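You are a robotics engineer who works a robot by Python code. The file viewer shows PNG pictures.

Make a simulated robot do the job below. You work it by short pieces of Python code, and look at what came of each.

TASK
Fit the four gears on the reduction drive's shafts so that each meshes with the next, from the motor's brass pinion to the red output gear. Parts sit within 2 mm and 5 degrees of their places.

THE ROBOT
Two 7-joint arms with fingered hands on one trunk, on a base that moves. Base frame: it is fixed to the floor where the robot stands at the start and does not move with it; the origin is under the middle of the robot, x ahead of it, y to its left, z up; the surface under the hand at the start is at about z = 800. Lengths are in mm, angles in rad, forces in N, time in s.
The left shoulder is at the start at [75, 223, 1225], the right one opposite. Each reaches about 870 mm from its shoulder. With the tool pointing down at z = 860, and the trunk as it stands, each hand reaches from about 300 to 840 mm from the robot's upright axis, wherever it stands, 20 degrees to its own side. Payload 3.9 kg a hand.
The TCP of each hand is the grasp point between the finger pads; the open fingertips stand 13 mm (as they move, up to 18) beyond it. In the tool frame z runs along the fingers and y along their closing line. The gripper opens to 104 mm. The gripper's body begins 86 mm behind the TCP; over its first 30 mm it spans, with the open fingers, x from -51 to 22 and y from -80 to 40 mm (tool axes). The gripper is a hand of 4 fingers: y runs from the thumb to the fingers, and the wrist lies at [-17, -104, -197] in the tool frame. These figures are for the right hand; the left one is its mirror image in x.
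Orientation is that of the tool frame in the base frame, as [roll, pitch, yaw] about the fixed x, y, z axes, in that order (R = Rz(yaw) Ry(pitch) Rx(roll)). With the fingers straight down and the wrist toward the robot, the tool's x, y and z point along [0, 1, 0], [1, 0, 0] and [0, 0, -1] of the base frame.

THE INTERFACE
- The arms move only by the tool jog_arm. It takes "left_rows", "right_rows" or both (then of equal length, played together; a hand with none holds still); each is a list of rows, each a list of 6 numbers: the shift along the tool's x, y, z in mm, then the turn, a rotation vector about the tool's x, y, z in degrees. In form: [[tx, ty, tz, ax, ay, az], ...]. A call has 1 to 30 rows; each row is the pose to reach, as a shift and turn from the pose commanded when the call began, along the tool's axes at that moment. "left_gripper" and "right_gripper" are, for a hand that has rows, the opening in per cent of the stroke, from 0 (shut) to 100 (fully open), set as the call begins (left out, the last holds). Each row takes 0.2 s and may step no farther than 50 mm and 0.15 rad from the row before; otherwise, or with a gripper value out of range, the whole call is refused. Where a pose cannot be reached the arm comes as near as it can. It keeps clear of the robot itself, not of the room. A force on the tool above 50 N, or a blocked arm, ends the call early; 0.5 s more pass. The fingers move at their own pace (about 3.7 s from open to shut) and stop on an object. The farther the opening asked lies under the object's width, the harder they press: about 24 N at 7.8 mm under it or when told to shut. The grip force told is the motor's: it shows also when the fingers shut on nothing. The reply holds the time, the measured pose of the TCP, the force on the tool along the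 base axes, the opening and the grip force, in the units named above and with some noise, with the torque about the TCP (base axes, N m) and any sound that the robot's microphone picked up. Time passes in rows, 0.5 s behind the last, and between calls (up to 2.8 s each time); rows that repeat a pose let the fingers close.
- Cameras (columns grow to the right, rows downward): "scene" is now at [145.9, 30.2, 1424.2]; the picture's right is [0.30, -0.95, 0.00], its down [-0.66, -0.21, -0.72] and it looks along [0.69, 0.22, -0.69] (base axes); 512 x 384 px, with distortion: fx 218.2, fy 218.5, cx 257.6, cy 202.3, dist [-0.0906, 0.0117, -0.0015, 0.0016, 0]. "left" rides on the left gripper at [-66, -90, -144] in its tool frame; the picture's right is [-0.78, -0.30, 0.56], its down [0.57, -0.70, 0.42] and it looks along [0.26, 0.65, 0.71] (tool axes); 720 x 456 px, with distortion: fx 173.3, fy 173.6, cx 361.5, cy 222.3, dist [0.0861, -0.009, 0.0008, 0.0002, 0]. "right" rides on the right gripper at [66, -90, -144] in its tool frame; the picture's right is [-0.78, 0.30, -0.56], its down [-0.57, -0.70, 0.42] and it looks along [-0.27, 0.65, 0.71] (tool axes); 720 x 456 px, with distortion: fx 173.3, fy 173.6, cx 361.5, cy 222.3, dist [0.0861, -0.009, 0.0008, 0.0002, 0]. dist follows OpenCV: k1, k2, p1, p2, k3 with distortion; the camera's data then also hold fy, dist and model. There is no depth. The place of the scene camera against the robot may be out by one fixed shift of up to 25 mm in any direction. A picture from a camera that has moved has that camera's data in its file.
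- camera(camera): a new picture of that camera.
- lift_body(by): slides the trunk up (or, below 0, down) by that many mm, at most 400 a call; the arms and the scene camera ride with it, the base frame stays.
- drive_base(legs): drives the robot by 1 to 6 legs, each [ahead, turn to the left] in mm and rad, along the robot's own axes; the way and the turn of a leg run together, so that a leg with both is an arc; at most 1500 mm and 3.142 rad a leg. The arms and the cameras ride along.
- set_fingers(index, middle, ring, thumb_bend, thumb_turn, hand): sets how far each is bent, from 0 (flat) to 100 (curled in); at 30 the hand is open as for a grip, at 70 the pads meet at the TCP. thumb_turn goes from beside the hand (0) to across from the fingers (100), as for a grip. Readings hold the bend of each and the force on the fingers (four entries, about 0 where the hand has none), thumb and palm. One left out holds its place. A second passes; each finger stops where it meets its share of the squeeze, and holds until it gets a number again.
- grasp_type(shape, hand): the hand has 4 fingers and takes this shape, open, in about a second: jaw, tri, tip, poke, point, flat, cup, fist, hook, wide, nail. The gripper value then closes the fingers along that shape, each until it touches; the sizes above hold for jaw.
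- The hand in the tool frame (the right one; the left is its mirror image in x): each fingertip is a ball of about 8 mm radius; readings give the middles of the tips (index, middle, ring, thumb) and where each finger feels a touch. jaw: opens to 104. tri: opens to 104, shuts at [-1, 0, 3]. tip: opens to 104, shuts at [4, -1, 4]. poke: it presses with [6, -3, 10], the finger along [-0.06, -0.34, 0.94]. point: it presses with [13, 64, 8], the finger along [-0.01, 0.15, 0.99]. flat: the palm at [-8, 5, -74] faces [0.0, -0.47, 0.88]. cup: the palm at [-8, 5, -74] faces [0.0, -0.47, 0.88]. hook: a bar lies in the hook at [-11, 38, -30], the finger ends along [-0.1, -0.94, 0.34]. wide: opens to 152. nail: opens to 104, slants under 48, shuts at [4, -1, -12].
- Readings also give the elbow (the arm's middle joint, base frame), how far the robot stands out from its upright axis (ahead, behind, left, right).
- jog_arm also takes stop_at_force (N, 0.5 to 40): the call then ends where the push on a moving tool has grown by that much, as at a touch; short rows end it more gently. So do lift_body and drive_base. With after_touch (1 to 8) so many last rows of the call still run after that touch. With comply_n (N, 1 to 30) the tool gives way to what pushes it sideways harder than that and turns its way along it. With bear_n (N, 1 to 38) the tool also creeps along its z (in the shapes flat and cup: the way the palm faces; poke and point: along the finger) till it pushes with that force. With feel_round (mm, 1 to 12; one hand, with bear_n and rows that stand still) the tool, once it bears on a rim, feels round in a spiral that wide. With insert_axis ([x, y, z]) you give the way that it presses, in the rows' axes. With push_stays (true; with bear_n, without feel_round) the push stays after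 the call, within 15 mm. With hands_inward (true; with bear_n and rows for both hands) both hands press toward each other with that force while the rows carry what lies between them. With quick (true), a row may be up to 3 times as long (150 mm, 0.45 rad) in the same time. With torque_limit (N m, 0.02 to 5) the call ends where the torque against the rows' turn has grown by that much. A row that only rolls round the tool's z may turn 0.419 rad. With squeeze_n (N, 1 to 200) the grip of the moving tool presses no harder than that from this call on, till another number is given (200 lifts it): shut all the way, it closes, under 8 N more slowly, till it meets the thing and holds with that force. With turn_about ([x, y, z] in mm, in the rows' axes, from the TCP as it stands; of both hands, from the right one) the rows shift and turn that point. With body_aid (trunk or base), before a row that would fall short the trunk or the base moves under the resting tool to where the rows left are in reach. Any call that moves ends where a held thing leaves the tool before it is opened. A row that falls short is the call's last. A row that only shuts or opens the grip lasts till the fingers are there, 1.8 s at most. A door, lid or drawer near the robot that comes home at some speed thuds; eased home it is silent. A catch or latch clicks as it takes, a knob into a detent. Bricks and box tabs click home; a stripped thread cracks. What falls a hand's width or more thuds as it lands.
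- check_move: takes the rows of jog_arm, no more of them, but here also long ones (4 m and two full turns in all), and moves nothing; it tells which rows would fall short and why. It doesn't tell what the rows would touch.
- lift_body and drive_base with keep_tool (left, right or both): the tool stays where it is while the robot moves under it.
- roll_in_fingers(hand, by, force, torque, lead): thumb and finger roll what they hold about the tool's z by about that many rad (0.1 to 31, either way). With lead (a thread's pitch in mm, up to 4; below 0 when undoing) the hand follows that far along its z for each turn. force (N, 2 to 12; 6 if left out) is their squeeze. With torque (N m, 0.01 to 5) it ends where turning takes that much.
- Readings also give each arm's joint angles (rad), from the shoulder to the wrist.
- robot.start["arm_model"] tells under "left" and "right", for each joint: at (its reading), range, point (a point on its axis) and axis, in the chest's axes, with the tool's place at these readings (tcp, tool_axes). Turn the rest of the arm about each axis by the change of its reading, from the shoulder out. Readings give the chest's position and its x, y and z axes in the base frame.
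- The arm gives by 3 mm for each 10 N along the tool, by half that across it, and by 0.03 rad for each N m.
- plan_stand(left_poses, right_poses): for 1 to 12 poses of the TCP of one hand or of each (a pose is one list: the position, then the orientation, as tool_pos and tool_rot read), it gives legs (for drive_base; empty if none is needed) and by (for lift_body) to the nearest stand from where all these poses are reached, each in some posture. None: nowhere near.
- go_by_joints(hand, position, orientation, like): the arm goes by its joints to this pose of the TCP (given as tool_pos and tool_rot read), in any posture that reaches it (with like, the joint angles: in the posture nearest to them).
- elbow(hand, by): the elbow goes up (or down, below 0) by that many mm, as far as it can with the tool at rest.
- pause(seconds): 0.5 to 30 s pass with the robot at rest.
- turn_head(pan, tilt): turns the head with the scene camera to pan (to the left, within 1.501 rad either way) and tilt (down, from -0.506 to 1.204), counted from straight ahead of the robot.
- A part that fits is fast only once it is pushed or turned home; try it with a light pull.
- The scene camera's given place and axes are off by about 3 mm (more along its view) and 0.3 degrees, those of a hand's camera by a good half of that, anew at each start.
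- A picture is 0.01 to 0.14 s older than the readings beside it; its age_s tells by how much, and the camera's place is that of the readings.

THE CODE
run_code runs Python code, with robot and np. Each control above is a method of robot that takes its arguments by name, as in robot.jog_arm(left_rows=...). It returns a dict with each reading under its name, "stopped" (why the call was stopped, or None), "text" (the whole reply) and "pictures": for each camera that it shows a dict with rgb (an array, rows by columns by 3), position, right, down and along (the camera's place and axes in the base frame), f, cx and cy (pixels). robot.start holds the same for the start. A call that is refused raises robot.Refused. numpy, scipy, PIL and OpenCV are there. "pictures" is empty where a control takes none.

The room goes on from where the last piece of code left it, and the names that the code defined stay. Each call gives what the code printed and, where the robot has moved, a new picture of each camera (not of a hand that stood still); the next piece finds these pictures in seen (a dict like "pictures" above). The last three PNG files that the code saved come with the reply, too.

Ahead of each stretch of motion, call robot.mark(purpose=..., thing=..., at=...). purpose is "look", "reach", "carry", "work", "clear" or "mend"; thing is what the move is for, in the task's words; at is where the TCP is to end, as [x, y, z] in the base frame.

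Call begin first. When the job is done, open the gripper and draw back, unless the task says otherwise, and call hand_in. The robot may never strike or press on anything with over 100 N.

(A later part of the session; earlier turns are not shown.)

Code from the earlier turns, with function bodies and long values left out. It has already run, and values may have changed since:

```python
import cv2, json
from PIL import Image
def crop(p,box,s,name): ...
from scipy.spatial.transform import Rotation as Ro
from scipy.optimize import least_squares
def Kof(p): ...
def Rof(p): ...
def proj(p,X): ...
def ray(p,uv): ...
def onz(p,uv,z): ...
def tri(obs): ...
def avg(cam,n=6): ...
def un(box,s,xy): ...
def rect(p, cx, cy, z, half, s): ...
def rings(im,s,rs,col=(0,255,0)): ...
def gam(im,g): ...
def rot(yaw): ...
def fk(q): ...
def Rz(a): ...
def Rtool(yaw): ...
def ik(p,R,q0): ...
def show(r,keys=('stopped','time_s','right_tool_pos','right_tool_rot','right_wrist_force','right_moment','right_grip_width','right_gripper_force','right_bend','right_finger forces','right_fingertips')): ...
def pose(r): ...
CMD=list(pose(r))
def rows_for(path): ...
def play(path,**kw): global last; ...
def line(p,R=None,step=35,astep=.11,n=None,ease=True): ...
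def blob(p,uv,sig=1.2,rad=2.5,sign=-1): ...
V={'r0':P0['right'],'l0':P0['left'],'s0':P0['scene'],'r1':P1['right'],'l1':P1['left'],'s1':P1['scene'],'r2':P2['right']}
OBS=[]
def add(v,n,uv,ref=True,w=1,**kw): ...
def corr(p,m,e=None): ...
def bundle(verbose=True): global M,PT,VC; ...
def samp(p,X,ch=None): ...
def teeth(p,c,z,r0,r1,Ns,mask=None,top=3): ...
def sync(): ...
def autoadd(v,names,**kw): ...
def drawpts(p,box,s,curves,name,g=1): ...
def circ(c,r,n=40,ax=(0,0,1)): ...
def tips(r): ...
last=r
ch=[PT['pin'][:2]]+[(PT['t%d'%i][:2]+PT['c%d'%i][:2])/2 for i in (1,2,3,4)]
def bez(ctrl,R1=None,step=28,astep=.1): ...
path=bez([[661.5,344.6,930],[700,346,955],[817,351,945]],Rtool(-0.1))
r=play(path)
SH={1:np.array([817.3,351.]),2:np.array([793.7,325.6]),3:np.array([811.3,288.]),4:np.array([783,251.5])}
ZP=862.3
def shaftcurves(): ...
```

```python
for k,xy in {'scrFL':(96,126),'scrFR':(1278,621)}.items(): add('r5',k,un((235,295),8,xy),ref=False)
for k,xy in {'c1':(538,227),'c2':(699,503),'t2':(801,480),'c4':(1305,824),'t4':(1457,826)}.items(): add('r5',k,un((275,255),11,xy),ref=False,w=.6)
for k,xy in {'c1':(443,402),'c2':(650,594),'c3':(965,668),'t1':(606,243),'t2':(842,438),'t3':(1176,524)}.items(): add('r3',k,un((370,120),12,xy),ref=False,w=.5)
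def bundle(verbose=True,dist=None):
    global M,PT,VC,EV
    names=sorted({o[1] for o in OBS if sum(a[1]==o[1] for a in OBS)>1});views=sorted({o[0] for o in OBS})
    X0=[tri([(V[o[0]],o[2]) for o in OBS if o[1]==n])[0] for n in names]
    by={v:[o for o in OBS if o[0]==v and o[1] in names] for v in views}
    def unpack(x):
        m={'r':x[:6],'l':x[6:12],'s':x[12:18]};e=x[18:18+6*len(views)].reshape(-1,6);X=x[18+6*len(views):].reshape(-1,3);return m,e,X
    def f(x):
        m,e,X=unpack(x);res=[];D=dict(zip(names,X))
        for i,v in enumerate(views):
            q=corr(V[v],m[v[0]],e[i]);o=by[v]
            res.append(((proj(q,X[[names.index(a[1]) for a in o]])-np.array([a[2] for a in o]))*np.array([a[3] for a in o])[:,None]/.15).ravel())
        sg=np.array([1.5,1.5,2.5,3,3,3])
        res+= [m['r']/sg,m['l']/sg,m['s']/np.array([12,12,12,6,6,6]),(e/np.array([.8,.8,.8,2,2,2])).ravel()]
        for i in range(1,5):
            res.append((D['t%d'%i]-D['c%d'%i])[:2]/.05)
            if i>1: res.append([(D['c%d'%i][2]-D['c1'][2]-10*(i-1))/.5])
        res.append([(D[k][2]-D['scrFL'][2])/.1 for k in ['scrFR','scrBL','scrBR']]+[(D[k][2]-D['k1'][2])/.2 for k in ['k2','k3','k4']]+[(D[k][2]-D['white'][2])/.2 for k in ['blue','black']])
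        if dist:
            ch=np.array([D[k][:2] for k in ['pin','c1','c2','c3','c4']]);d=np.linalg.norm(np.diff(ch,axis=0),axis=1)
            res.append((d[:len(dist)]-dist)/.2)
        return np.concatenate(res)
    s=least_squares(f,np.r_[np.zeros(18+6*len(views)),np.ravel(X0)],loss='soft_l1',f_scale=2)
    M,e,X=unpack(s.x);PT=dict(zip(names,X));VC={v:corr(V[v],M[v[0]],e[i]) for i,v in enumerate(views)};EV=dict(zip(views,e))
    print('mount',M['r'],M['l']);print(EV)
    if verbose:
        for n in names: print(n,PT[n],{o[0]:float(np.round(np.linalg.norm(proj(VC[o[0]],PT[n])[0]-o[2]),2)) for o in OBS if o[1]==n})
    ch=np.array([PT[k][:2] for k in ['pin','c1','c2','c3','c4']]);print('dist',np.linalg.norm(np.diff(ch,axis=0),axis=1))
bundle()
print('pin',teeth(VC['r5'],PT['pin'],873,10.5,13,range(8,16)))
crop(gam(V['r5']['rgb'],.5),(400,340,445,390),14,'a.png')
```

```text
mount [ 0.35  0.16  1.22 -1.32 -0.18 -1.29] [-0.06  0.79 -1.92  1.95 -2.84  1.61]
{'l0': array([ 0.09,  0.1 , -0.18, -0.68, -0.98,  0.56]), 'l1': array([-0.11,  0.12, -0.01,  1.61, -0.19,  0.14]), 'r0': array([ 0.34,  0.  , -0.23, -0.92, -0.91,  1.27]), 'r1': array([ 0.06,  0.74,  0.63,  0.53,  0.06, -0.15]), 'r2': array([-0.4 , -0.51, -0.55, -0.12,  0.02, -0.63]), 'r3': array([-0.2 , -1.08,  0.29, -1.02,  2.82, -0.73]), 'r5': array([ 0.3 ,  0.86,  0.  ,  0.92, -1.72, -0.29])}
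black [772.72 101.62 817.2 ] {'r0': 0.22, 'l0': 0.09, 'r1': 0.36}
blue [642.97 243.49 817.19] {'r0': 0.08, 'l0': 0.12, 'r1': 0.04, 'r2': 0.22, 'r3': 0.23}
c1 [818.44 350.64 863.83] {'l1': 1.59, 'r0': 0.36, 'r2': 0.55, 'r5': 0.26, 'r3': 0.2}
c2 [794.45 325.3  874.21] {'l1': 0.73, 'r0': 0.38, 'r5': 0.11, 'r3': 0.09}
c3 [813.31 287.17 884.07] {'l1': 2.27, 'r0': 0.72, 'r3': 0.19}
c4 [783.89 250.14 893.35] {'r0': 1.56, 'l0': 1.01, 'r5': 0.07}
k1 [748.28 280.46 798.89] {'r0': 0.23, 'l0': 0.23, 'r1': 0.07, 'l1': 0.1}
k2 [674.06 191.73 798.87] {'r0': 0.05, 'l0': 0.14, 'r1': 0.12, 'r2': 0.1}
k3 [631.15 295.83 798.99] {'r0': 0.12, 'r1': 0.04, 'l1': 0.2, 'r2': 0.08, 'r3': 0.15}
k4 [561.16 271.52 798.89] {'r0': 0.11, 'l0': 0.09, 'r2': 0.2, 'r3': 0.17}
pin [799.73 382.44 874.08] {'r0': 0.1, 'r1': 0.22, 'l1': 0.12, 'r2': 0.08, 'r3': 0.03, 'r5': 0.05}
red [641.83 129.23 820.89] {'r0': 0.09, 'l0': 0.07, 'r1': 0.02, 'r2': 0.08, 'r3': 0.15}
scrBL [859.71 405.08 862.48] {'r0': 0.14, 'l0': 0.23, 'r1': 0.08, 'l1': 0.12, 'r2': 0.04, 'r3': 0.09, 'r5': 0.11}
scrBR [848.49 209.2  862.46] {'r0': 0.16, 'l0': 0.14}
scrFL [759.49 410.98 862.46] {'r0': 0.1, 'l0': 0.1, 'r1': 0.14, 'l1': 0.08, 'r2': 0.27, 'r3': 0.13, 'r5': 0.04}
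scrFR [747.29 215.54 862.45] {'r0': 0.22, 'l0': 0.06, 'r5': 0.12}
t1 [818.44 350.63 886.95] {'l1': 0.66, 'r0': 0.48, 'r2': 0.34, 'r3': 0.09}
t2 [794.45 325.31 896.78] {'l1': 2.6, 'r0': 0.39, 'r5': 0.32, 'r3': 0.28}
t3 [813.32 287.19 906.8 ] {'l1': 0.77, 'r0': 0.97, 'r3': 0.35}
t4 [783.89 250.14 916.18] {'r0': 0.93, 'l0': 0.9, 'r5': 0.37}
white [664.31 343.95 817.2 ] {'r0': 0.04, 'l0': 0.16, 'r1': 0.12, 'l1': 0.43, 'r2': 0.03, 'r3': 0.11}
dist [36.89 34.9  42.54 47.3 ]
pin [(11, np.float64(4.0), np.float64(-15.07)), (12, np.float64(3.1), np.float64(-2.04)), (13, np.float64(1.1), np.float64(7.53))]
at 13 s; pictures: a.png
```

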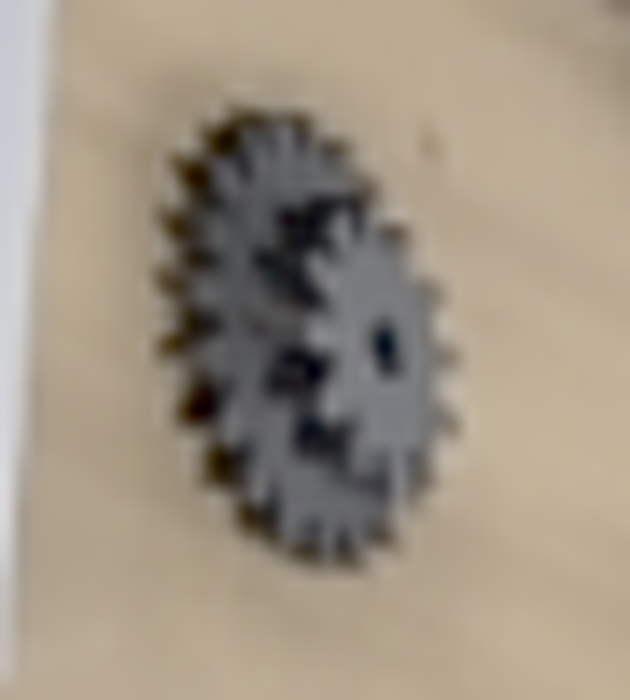

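```python
add('r5','black',un((400,340),14,(386,349)),ref=False)
bundle(False,dist=[37,35,42])
def outline(N,ph):
    if N<0:
        a=np.linspace(0,2*np.pi,48,endpoint=False);return np.c_[np.cos(a),np.sin(a)]*(-N)
    rr=np.array([N-2.5,N-.8,N+.7,N+2.,N+2.,N+.7,N-.8,N-2.5]);h=np.array([-1.75 if N>16 else -1.45,-1.62,-1.2,-.58,.58,1.2,1.62,1.75 if N>16 else 1.45])
    a=(ph+2*np.pi*np.arange(N)/N)[:,None]+h/rr
    return np.c_[(rr*np.cos(a)).ravel(),(rr*np.sin(a)).ravel()]
GE={'white':[(25,0,8),(15,8,18)],'black':[(20,0,8),(12,8,18)],'blue':[(30,0,8),(12,8,18)],'red':[(35,0,8),(-13,8,22)],'pin':[(12,0,8)]}
def render(p,box,spec,c,Rg,phs,ss=6,blur=.55,bore=3.05):
    x0,y0,x1,y1=box;H,W=(y1-y0)*ss,(x1-x0)*ss
    lab=np.zeros((H,W),np.uint8)
    def px(P): return np.round((((proj(p,c+P@Rg.T)-[x0,y0]+.5)*ss-.5))*16).astype(np.int32)
    cam=Rg.T@(p['position']-c);NB=12
    for j,((N,z0,z1),ph) in enumerate(zip(spec,phs)):
        o=outline(N,ph);n=len(o);A=px(np.c_[o,np.full(n,z0)]);B=px(np.c_[o,np.full(n,z1)])
        e=np.roll(o,-1,0)-o;nr=np.c_[e[:,1],-e[:,0]];mid=o+e/2;vd=cam[:2]-mid
        ang=np.arctan2(nr[:,0]*vd[:,1]-nr[:,1]*vd[:,0],(nr*vd).sum(1))
        for i in np.argsort(-np.linalg.norm(vd,axis=1)):
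            if abs(ang[i])<np.pi/2:
                k=(i+1)%n;dep=[0,1,1,2,1,1,0,0][i%8] if N>0 else 0
                cv2.fillConvexPoly(lab,np.array([A[i],A[k],B[k],B[i]]),int(4+j*9+dep*3+min(2,int((ang[i]/np.pi+.5)*3))),8,4)
        cv2.fillPoly(lab,[B],1+j,8,4)
    cv2.fillPoly(lab,[px(np.c_[outline(-bore,0),np.full(48,spec[-1][2]+(0 if len(spec)>1 else 1.5))])],3,8,4)
    out=[]
    for l in range(4+9*len(spec)):
        out.append(cv2.GaussianBlur(cv2.resize((lab==l).astype(np.float32),(x1-x0,y1-y0),interpolation=cv2.INTER_AREA),(0,0),blur))
    return np.stack(out,-1)
def fitgear(p,spec,c0,ph0,excl=(),sig=(3,3,.7,.1,.1),name=None,scan=True,g=1,R0=np.eye(3)):
    c0=np.array(c0,float);Rm=abs(spec[0][0])+2
    ring=proj(p,np.vstack([circ(c0,Rm+2.5),circ(c0+[0,0,8],Rm+2.5),circ(c0+[0,0,spec[-1][2]],abs(spec[-1][0])+4)]))
    box=(*np.floor(ring.min(0)-2).astype(int),*np.ceil(ring.max(0)+3).astype(int));x0,y0,x1,y1=box
    im=gam(np.asarray(p['rgb'])[y0:y1,x0:x1],g).astype(float)
    m=np.zeros(im.shape[:2],np.uint8);cv2.fillConvexPoly(m,cv2.convexHull(np.round(ring-[x0,y0]).astype(np.int32)),1)
    for e in excl: cv2.fillPoly(m,[np.round(np.array(e)-[x0,y0]).astype(np.int32)],0)
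    m=m>0;yy,xx=np.mgrid[:m.shape[0],:m.shape[1]];u=(xx[m]/m.shape[1]-.5)*2;v=(yy[m]/m.shape[0]-.5)*2
    poly=np.c_[u*0+1,u,v,u*u,u*v,v*v,u**3,v**3,u*u*v,u*v*v];Y=im[m]
    def model(x):
        L=render(p,box,spec,c0+x[:3],Ro.from_rotvec([x[3],x[4],0]).as_matrix()@R0,x[5:])[m]
        A=np.c_[L[:,[0]]*poly,L[:,[1]]*poly[:,:6],L[:,[2]]*poly[:,:3],L[:,3:]]
        return A@np.linalg.solve(A.T@A+.02*np.eye(A.shape[1]),A.T@(Y-Y.mean(0)))+Y.mean(0)
    x=np.r_[np.zeros(5),ph0]
    def doscan():
        for j,(N,_,_) in enumerate(spec):
            if N>0:
                cs=[]
                for a in np.arange(10)/10*2*np.pi/N:
                    y=x.copy();y[5+j]=a;cs.append((((model(y)-Y)**2).mean(),a))
                x[5+j]=min(cs)[1]
    st=np.r_[.25,.25,.3,.012,.012,[.012]*len(spec)];W=np.r_[1/np.array(sig),[.5]*len(spec)]
    for it in range(12):
        if scan and it in (0,3): doscan()
        e=(model(x)-Y);w=np.repeat(1/np.sqrt(1+(e**2).mean(1)/(4*(e**2).mean())),3);e=e.ravel();s=e.std()*3
        J=np.stack([(model(x+st*k)-model(x-st*k)).ravel()/(2*(st*k).sum()) for k in np.eye(len(x))],1)*w[:,None]/s
        Hh=J.T@J+np.diag(W**2);pr=np.r_[x[:5],np.zeros(len(spec))]
        d=-np.linalg.solve(Hh,J.T@(e*w/s)+W**2*pr);x=x+d
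        if it>3 and np.max(np.abs(d/st))<.08: break
    c=c0+x[:3];Rg=Ro.from_rotvec([x[3],x[4],0]).as_matrix()@R0
    sd=np.sqrt(np.diag(np.linalg.inv(Hh)))
    print([s_[0] for s_ in spec],'rms %.2f'%e.std(),'bottom',c,'tilt deg',np.degrees(x[3:5]),'+-',np.degrees(sd[3:5]),'phase',np.degrees(x[5:]),'sd',sd[:3])
    if name:
        f=im*.3;f[m]=model(x);Image.fromarray(cv2.resize(np.hstack([im,f]).clip(0,255).astype(np.uint8),None,fx=10,fy=10,interpolation=cv2.INTER_CUBIC)).save(name)
    return c,Rg,x[5:]
U=lambda box,s,L:[un(box,s,a) for a in L]
ex=[U((290,200),8,[(405,700),(405,620),(450,565),(520,550),(560,590),(630,500),(640,460),(600,410),(570,350),(490,345),(470,280),(900,200),(900,900),(500,900)]),U((290,200),8,[(200,560),(285,555),(300,600),(320,650),(200,660)]),U((290,200),8,[(200,280),(360,355),(410,315),(500,290),(500,200),(200,200)])]
pt,Rt=pose(last)
cg,Rg,phg=fitgear(VC['r5'],GE['white'],pt+Rt@[0,0,21],[0,0],ex,name='a.png')
cp,_,php=fitgear(VC['r5'],GE['pin'],PT['pin']-[0,0,10],[0],sig=(2,2,.1,.001,.001),name='b.png')
print(PT['pin'],PT['c1'],'in tool',Rt.T@(cg-pt))
ex3=[U((310,200),10,[(270,900),(310,810),(400,780),(490,780),(560,670),(630,640),(640,500),(570,450),(440,350),(440,200),(1000,200),(1000,1000),(270,1000)])]
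_=fitgear(VC['r3'],GE['white'],PT['white']-[0,0,18],[0,0],ex3,name='c.png')
```

```text
mount [ 0.45  0.14  1.36 -1.23  0.46 -1.23] [-0.09  0.87 -1.82  2.1  -3.    1.92]
{'l0': array([ 0.04,  0.12, -0.2 , -0.79, -1.04,  0.7 ]), 'l1': array([-0.07,  0.11,  0.03,  1.82, -0.19,  0.13]), 'r0': array([ 0.33, -0.07, -0.23, -0.92, -1.31,  1.5 ]), 'r1': array([ 0.08,  0.71,  0.59,  0.54, -0.12, -0.02]), 'r2': array([-0.45, -0.5 , -0.62, -0.07, -0.03, -0.37]), 'r3': array([-0.29, -1.04,  0.22, -0.95,  2.71, -0.44]), 'r5': array([ 0.46,  0.94,  0.16,  0.84, -0.65, -1.16])}
dist [36.96 34.97 42.06 47.14]
[25, 15] rms 10.70 bottom [820.89 347.42 922.02] tilt deg [-1.88 -0.03] +- [0.51 0.45] phase [11.76 21.33] sd [0.15 0.17 0.23]
[12] rms 6.88 bottom [799.97 382.29 863.88] tilt deg [-0.    0.01] +- [0.06 0.06] phase [26.24] sd [0.07 0.07 0.1 ]
[799.78 382.5  873.89] [818.59 350.68 863.6 ] in tool [-0.67  0.37 22.29]
[25, 15] rms 8.40 bottom [664.4  344.16 799.04] tilt deg [-0.01  0.43] +- [0.24 0.21] phase [2.51 2.74] sd [0.1  0.08 0.15]
at 13 s; pictures: a.png, b.png, c.png
```

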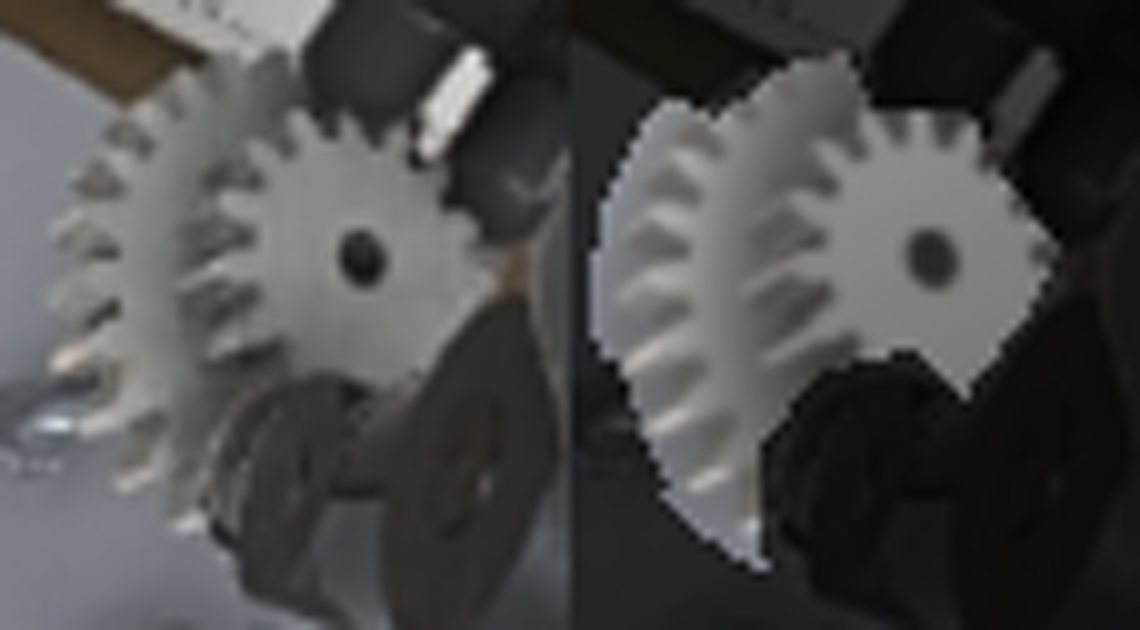

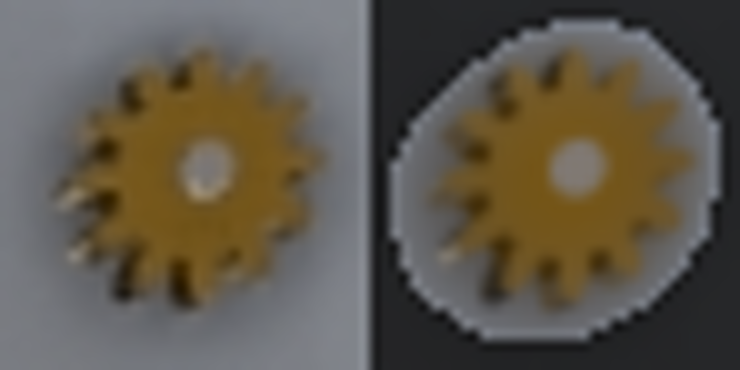

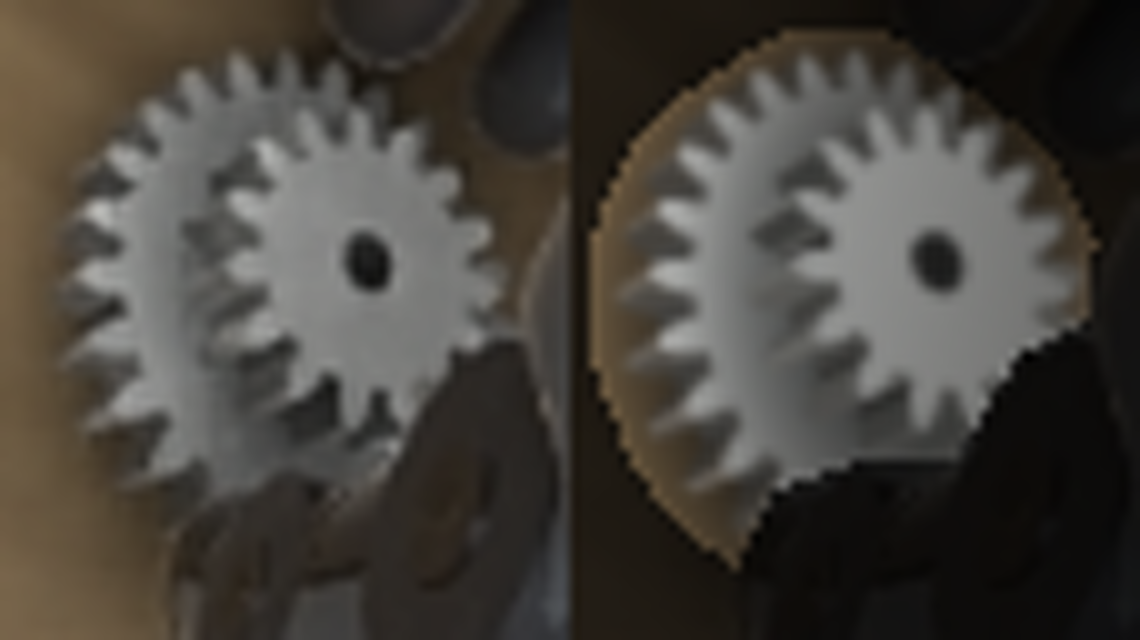

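```python
REF=VC['r5'];ZP=PT['c1'][2]-2
LM={k:(PT[k].copy(),7) for k in ['scrFL','scrFR','scrBL']};LM['pin']=(PT['pin'].copy(),6)
LM['motor']=(onz(REF,un((235,295),8,(345,172)),ZP),(9,23));LM['output']=(onz(REF,un((235,295),8,(1090,555)),ZP),(9,23))
SHA={i:PT['c%d'%i].copy() for i in range(1,5)};SHA[0]=np.array([799.9,382.4,863.8]);MR=M['r'].copy()
def locate(p,skip=(),verbose=True):
    e=np.zeros(6)
    for it in range(2):
        q=corr(p,MR,e);X=[];uv=[];info={}
        for k,(c,h) in LM.items():
            if k in skip: continue
            u=proj(q,c)[0]
            if not(10<u[0]<710 and 10<u[1]<446): continue
            h=np.array([h,h]) if np.isscalar(h) else np.array(h);s=8;mg=5 if it==0 else 2
            a=cv2.GaussianBlur(rect(REF,*c,h,s),(0,0),4);b=cv2.GaussianBlur(rect(q,*c,h+mg,s),(0,0),4)
            cc=cv2.matchTemplate(b,a,cv2.TM_CCOEFF_NORMED);i,j=np.unravel_index(cc.argmax(),cc.shape)
            d=np.array([-(i/s-mg),-(j/s-mg),0]);info[k]=(round(float(cc.max()),2),d[:2].tolist())
            if cc.max()>.75: X.append(c);uv.append(proj(q,c+d)[0])
        X=np.array(X);uv=np.array(uv)
        e=least_squares(lambda e:np.r_[(proj(corr(p,MR,e),X)-uv).ravel()/.12,e/np.array([1,1,1,2.5,2.5,2.5])],e,loss='soft_l1',f_scale=2).x
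    if verbose: print('loc',e,info)
    return corr(p,MR,e)
def meshphase(i,Np,php,Ng):
    d=SHA[i]-SHA[i-1];a=np.arctan2(d[1],d[0]);wrap=lambda x,P:(x+P/2)%P-P/2
    dp=wrap(php-a,2*np.pi/Np);return (a+np.pi-dp*Np/Ng-np.pi/Ng)%(2*np.pi/Ng)
def wrap(x,N): P=2*np.pi/N;return (x+P/2)%P-P/2
def gearmove(cg,target,rv):
    # commanded pose that takes the gear's bottom centre from cg to target with a turn rv about it
    pt,Rt=pose(last);D=Ro.from_rotvec(rv).as_matrix()
    return CMD[0]+(np.array(target)+D@(pt-cg)-pt),D@CMD[1]
want=meshphase(1,12,php[0],25);dy=wrap(want-phg[0],25);print(np.degrees([want,dy]))
gin=Rt.T@(cg-pt)
p,R=gearmove(cg,[*SHA[1][:2],891],[np.radians(1.4),0,dy])
r=play(line(p,R,step=12));show(r)
V['r6']=avg('right');q=locate(V['r6']);pt,Rt=pose(last)
cg,Rg,phg=fitgear(q,GE['white'],pt+Rt@gin,[0,0],ex[:1],name='a.png')
print(SHA[1])
crop(V['r6'],(290,200,430,340),8,'b.png');V['l6']=avg('left');crop(V['l6'],(520,20,720,170),6,'c.png')
```

```text
[0.16 2.8 ]
stopped None
time_s 14.3
right_tool_pos [815.1, 350.3, 914.1]
right_tool_rot [-3.137, -0.016, 1.513]
right_wrist_force [-0.3, -0.6, 0.3]
right_moment [0.0, -0.02, 0.01]
right_grip_width 25.9
right_gripper_force 7.5
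right_bend [60.0, 62.0, 100.0, 60.0, 100.0]
right_finger forces [3.0, 2.4, 0.1, 0.0, 5.5, 0.0]
right_fingertips [[9.8, 21.5, 4.2], [-10.5, 17.7, 4.3], [-30.9, -4.3, -64.1], [-0.3, -22.6, 3.5]]
right_touch [[9.0, 14.6, 3.8], [-9.5, 12.9, 3.9], None, [0.1, -17.0, 3.8]]
right joints allow a turn about the tool's z of [1.047, -1.047]
loc [ 0.05  0.97  0.07 -1.19  0.13 -0.96] {'scrFL': (0.99, [-0.0, 0.125]), 'scrFR': (0.98, [-0.0, -0.0]), 'scrBL': (0.98, [-0.125, -0.0]), 'pin': (0.98, [0.125, -0.0]), 'motor': (0.97, [-0.0, -0.0]), 'output': (0.98, [0.125, -0.125])}
[25, 15] rms 9.55 bottom [816.18 350.33 891.75] tilt deg [-0.73  0.19] +- [0.42 0.42] phase [14.  0.] sd [0.15 0.14 0.21]
[818.59 350.68 863.6 ]
at 14 s; pictures: scene, right, a.png, b.png, c.png
```

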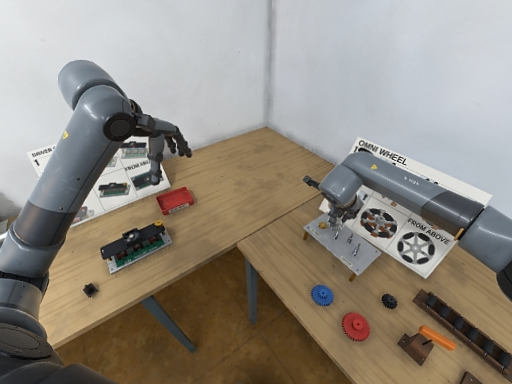

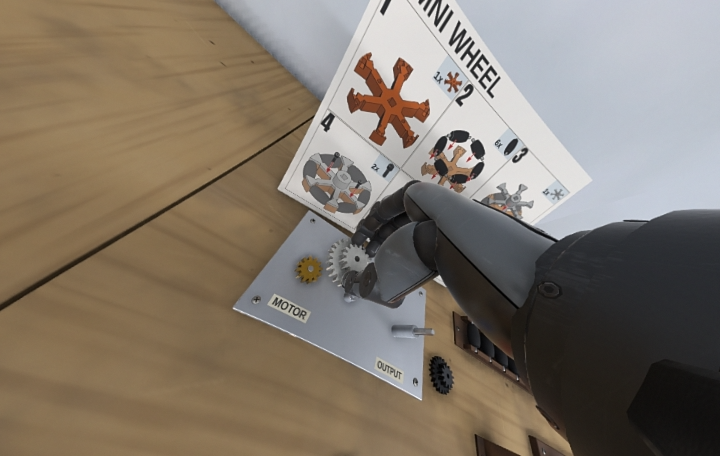

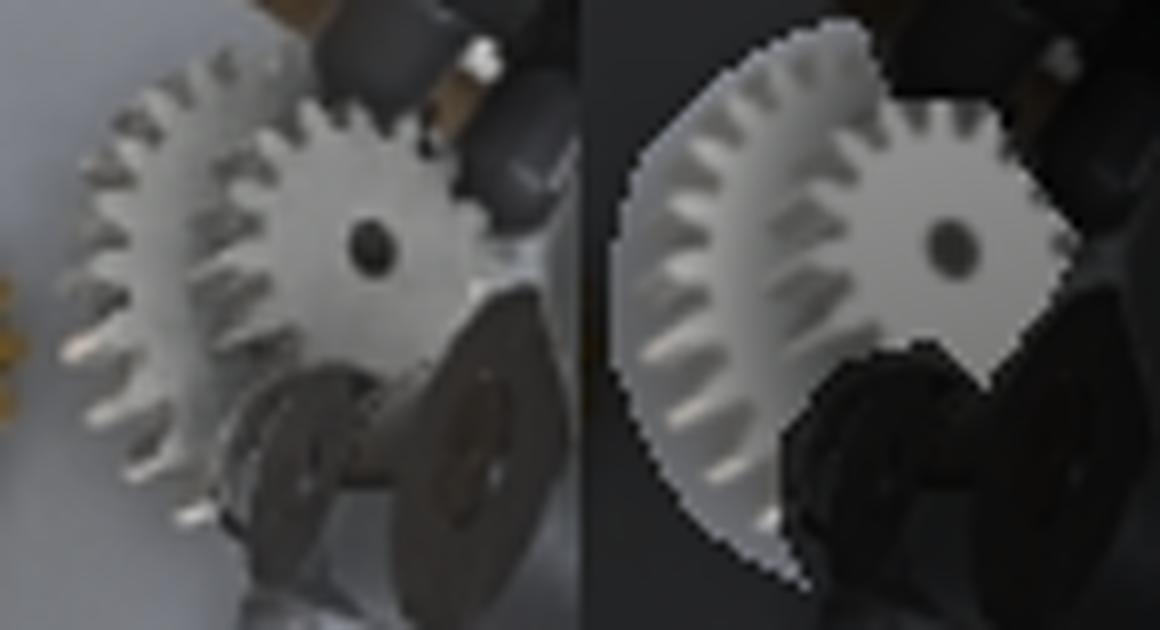

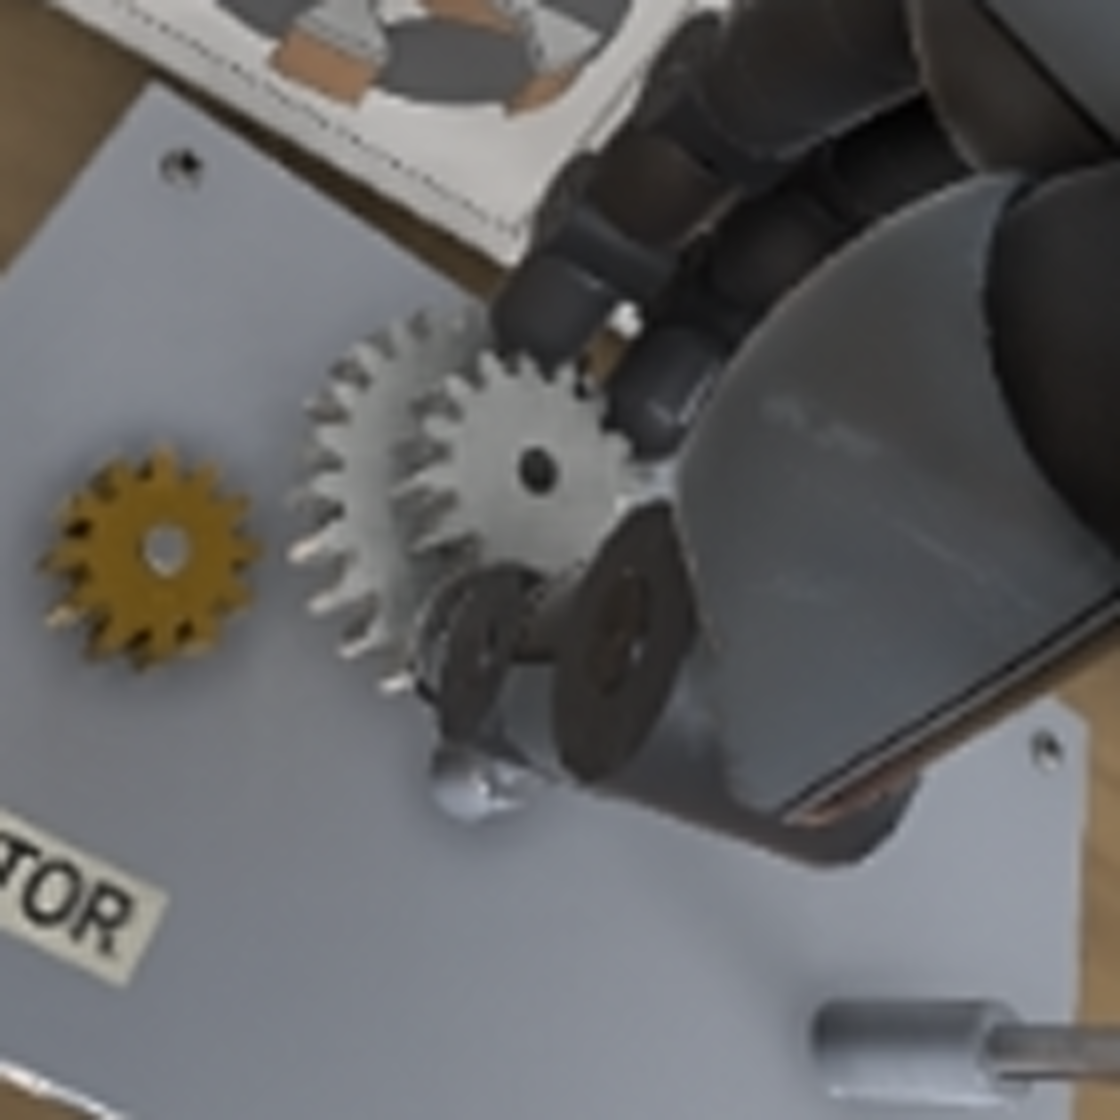

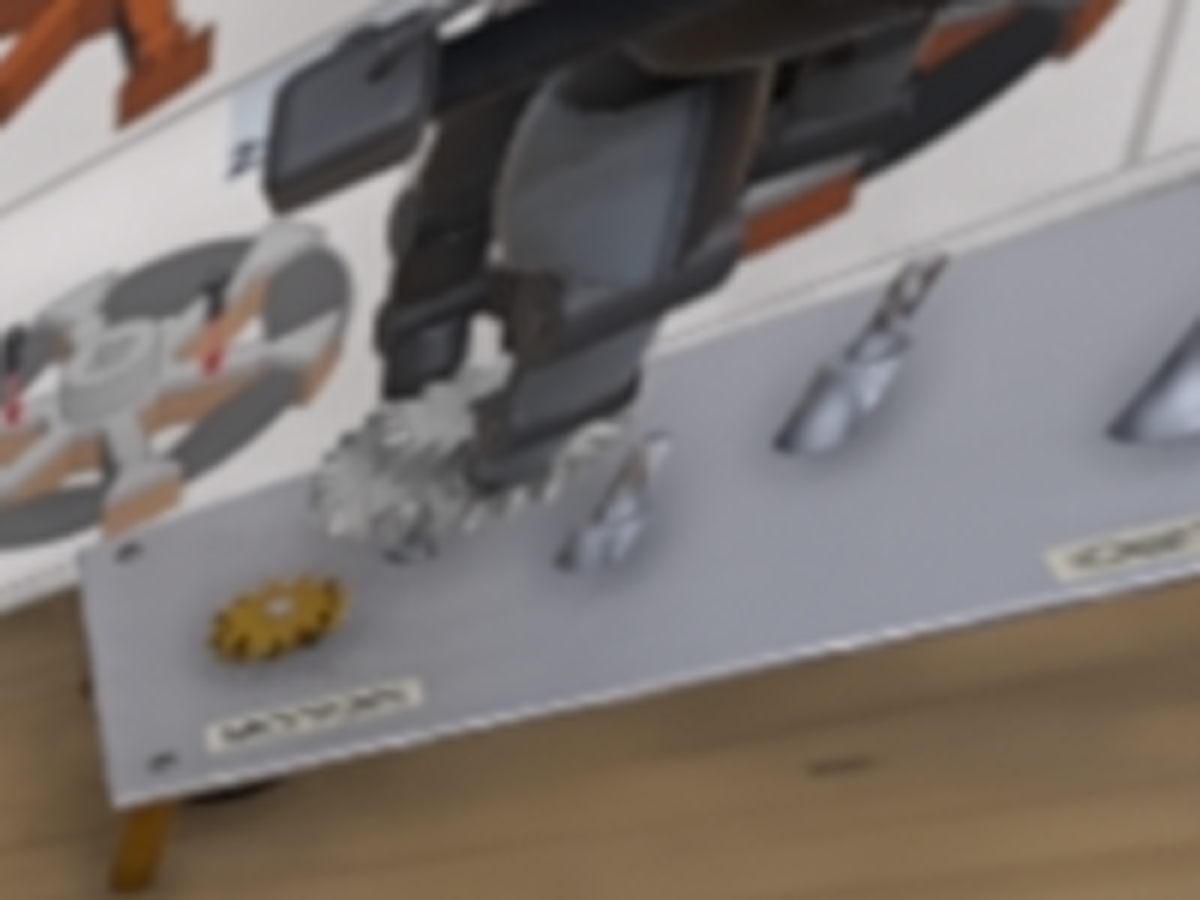

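```python
gin=Rt.T@(cg-pt)
def gnow():
    pt,Rt=pose(last);return pt+Rt@gin
def brief(r): print('gear',gnow(),'rot',r['right_tool_rot'],'F',r.get('right_mean force',r['right_wrist_force']),'M',r['right_moment'],'fing',r['right_finger forces'],r['stopped'],{k:r[k] for k in r if 'sound' in k})
robot.mark(purpose='work',thing='white gear',at=[818,351,886])
p,R=gearmove(gnow(),[*SHA[1][:2],888.5],[0,0,np.radians(.4)])
r=play(line(p,R,n=2));brief(r)
if np.linalg.norm(gnow()[:2]-SHA[1][:2])<1.2:
    p,R=gearmove(gnow(),[*(SHA[1][:2]*.7+gnow()[:2]*.3),879],[0,0,0])
    r=play(line(p,R,n=5,ease=False),stop_at_force=3);brief(r)
V['r7']=avg('right');q=locate(V['r7']);pt,Rt=pose(last)
cg,Rg,phg=fitgear(q,GE['white'],gnow(),[0,0],ex[:1],name='a.png')
crop(V['r7'],(290,200,430,340),8,'b.png')
```

```text
gear [820.02 352.74 888.26] rot [3.14, -0.021, 1.522] F [0.0, -0.6, -1.0] M [-0.01, 0.01, -0.01] fing [3.7, 2.2, 0.0, 0.0, 5.8, 0.0] None {}
loc [ 0.12  1.09 -0.37 -1.67  0.64 -2.78] {'scrFL': (0.99, [-0.0, -0.0]), 'scrFR': (0.99, [-0.0, -0.0]), 'scrBL': (0.97, [-0.25, -0.0]), 'pin': (0.98, [-0.0, -0.0]), 'motor': (0.97, [-0.0, -0.0]), 'output': (0.96, [-0.0, -0.125])}
[25, 15] rms 9.24 bottom [819.7  351.7  887.64] tilt deg [ 0.76 -0.3 ] +- [0.37 0.36] phase [-0.37 -0.88] sd [0.14 0.12 0.23]
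at 15 s; pictures: scene, right, a.png, b.png
```

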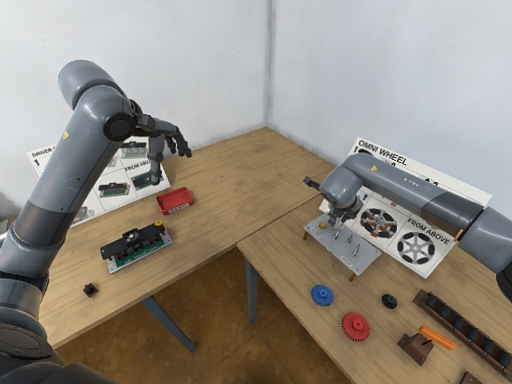

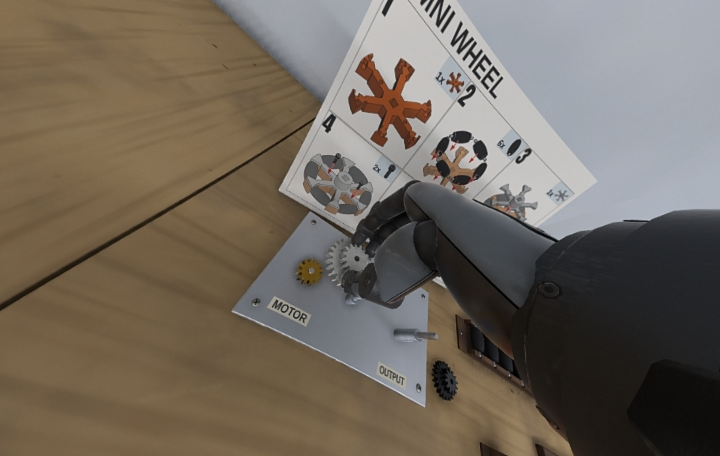

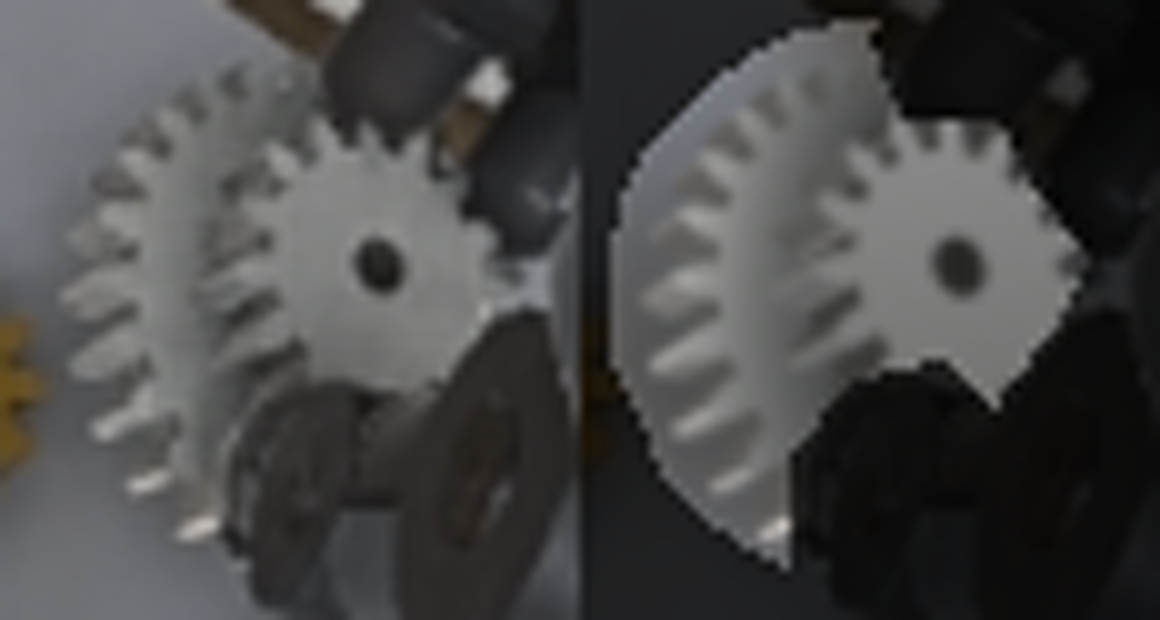

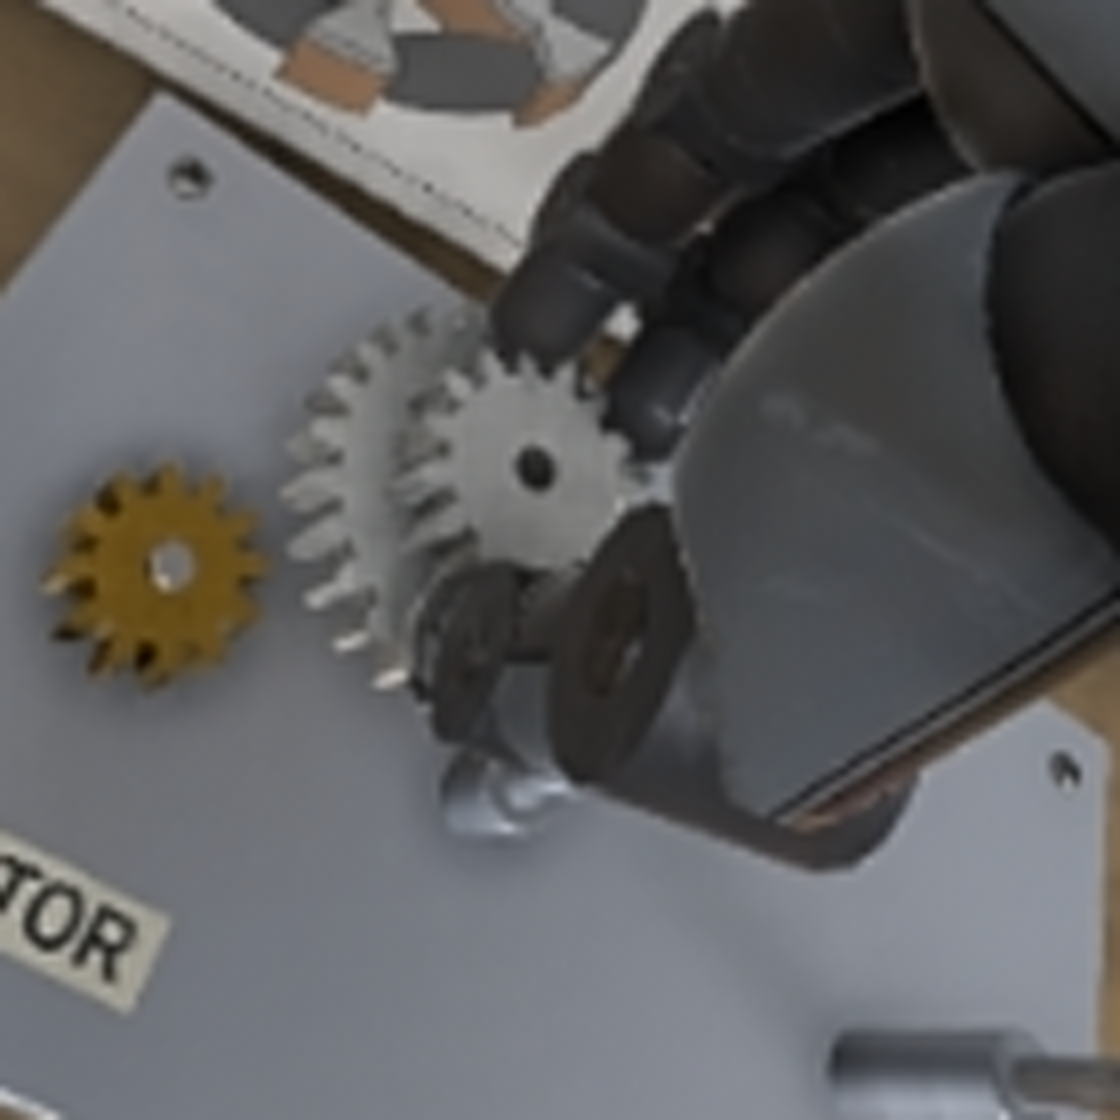

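```python
gin=Rt.T@(cg-pt)
p0,R0=CMD
path=[(p0+[-.7,-.7,-1],R0)]+[(p0+[-.7,-.7,-z],R0) for z in (2.5,4,6,8,10)]
r=play(path,stop_at_force=3);brief(r)
V['r8']=avg('right');q=locate(V['r8']);pt,Rt=pose(last)
cg,Rg,phg=fitgear(q,GE['white'],gnow(),[0,0],ex[:1],name='a.png')
crop(V['r8'],(290,200,430,340),8,'b.png')
```

```text
gear [818.3  351.2  885.64] rot [3.14, -0.021, 1.522] F [0.5, 0.3, 0.8] M [0.02, -0.03, 0.01] fing [4.0, 3.1, 0.0, 0.1, 7.0, 0.0] stopped in row 5 (right hand): the force on the tool changed by as much as was asked; the commanded pose now lies on the row's line, as far along as the tool got {}
loc [-0.11  1.03  1.18 -2.37  1.   -4.34] {'scrFL': (0.99, [-0.0, -0.0]), 'scrFR': (0.99, [-0.125, -0.0]), 'scrBL': (0.93, [-0.125, 0.125]), 'pin': (0.99, [-0.0, 0.125]), 'motor': (0.97, [-0.0, -0.0]), 'output': (0.98, [-0.0, -0.125])}
[25, 15] rms 8.91 bottom [818.71 351.95 886.85] tilt deg [-0.52 -0.01] +- [0.4  0.36] phase [0.49 0.12] sd [0.13 0.13 0.18]
at 16 s; pictures: scene, a.png, b.png
```

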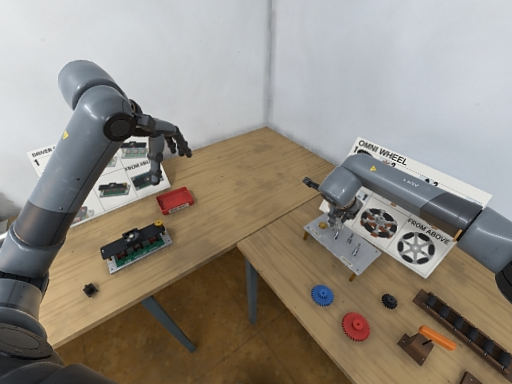

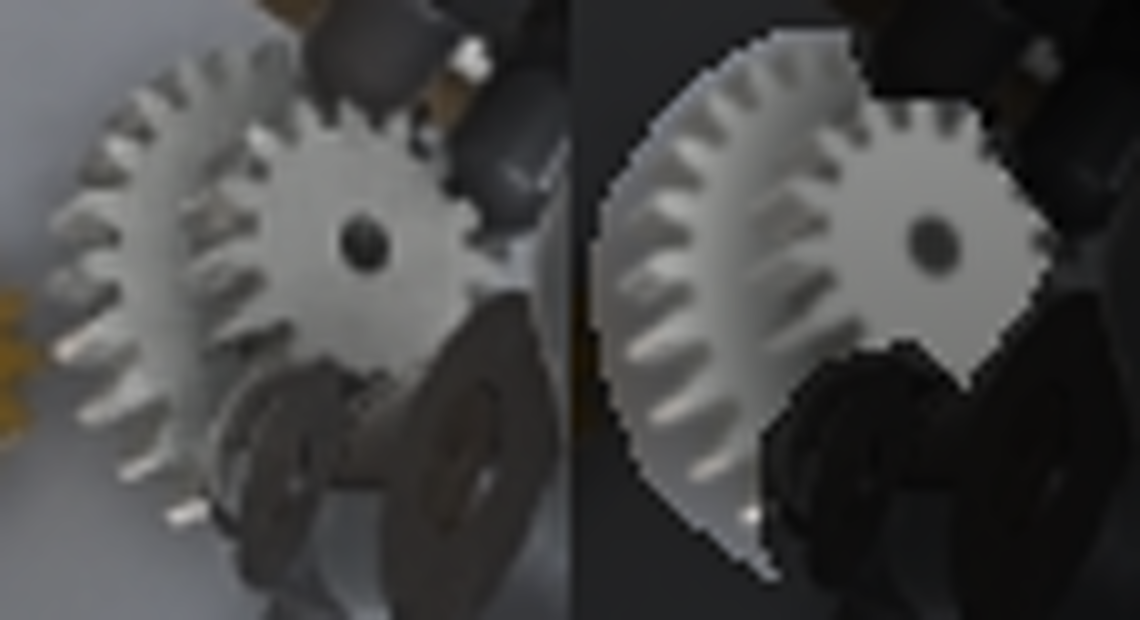

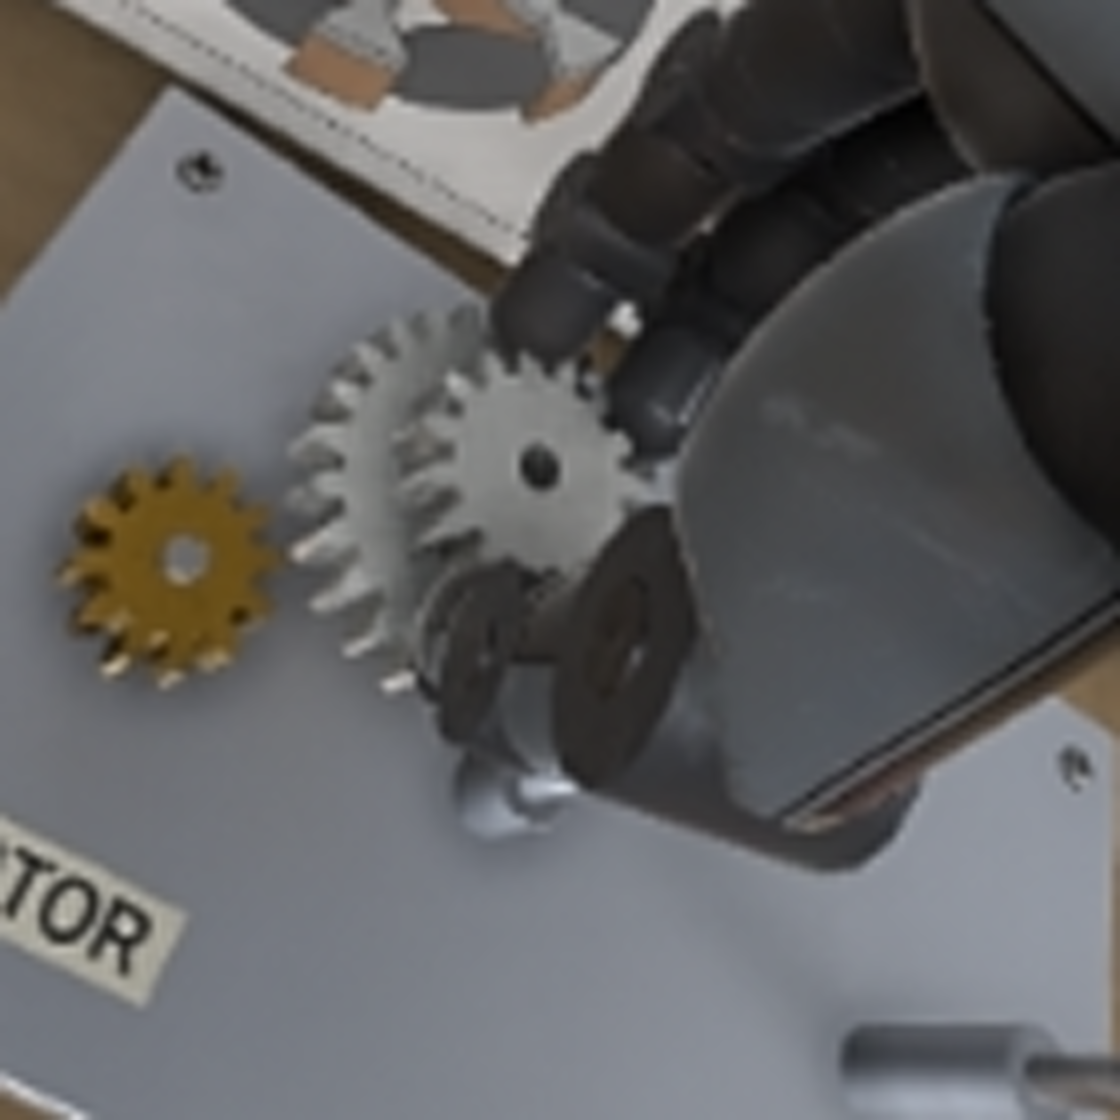

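```python
p0,R0=CMD
r=play([(p0,R0)]*3,bear_n=4,feel_round=3);brief(r);show(r)
def look(tag,name,exc,skip=(),g=1,box=(290,200,430,340)):
    global q,cg,Rg,phg
    V[tag]=avg('right');q=locate(V[tag],skip)
    cg,Rg,phg=fitgear(q,GE[name],gnow(),[0,0],exc,name='a.png',g=g)
    crop(gam(V[tag]['rgb'],g),box,8,'b.png')
look('r9','white',ex[:1])
```

```text
gear [823.2  349.54 890.23] rot [3.14, -0.023, 1.522] F [1.8, -0.35, 2.46] M [0.03, -0.03, 0.01] fing [1.6, 0.8, 0.1, 0.0, 0.1, 0.1] stopped in row 3 (right hand): the held thing left the tool; the commanded pose is now the measured one {}
stopped stopped in row 3 (right hand): the held thing left the tool; the commanded pose is now the measured one
time_s 27.6
right_tool_pos [822.3, 350.4, 913.2]
right_tool_rot [3.14, -0.023, 1.522]
right_wrist_force [2.0, 0.5, 1.1]
right_moment [0.03, -0.03, 0.01]
right_grip_width 8.5
right_gripper_force 6.9
right_bend [69.0, 70.0, 99.0, 66.0, 100.0]
right_finger forces [1.6, 0.8, 0.1, 0.0, 0.1, 0.1]
right_fingertips [[8.0, 10.5, 2.8], [-11.2, 8.8, 3.1], [-29.9, -6.1, -59.3], [1.6, -8.1, 0.9]]
left_mean force [0.07, -0.02, 0.06]
right_mean force [1.8, -0.35, 2.46]
right_touch [[5.7, 9.6, 9.0], [-8.2, 5.7, 10.6], None, None]
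right joints allow a turn about the tool's z of [1.047, -1.047]
the right tool went since the first touch [4.9, -2.0, 3.9]
stopped in row 3 (right hand) the held thing left the tool; the commanded pose is now the measured one
loc [ 0.57  0.4   0.14 -1.21  1.07 -2.3 ] {'scrFL': (0.99, [0.125, -0.0]), 'scrFR': (0.99, [-0.0, -0.0]), 'scrBL': (0.98, [-0.0, -0.0]), 'pin': (0.97, [-0.125, 0.125]), 'motor': (0.97, [-0.0, -0.0]), 'output': (0.97, [-0.0, -0.125])}
[25, 15] rms 19.38 bottom [824.49 348.9  890.08] tilt deg [-0.23  1.82] +- [0.67 0.98] phase [ 8.01 14.22] sd [0.37 0.21 0.48]
at 28 s; pictures: scene, right, a.png, b.png
```

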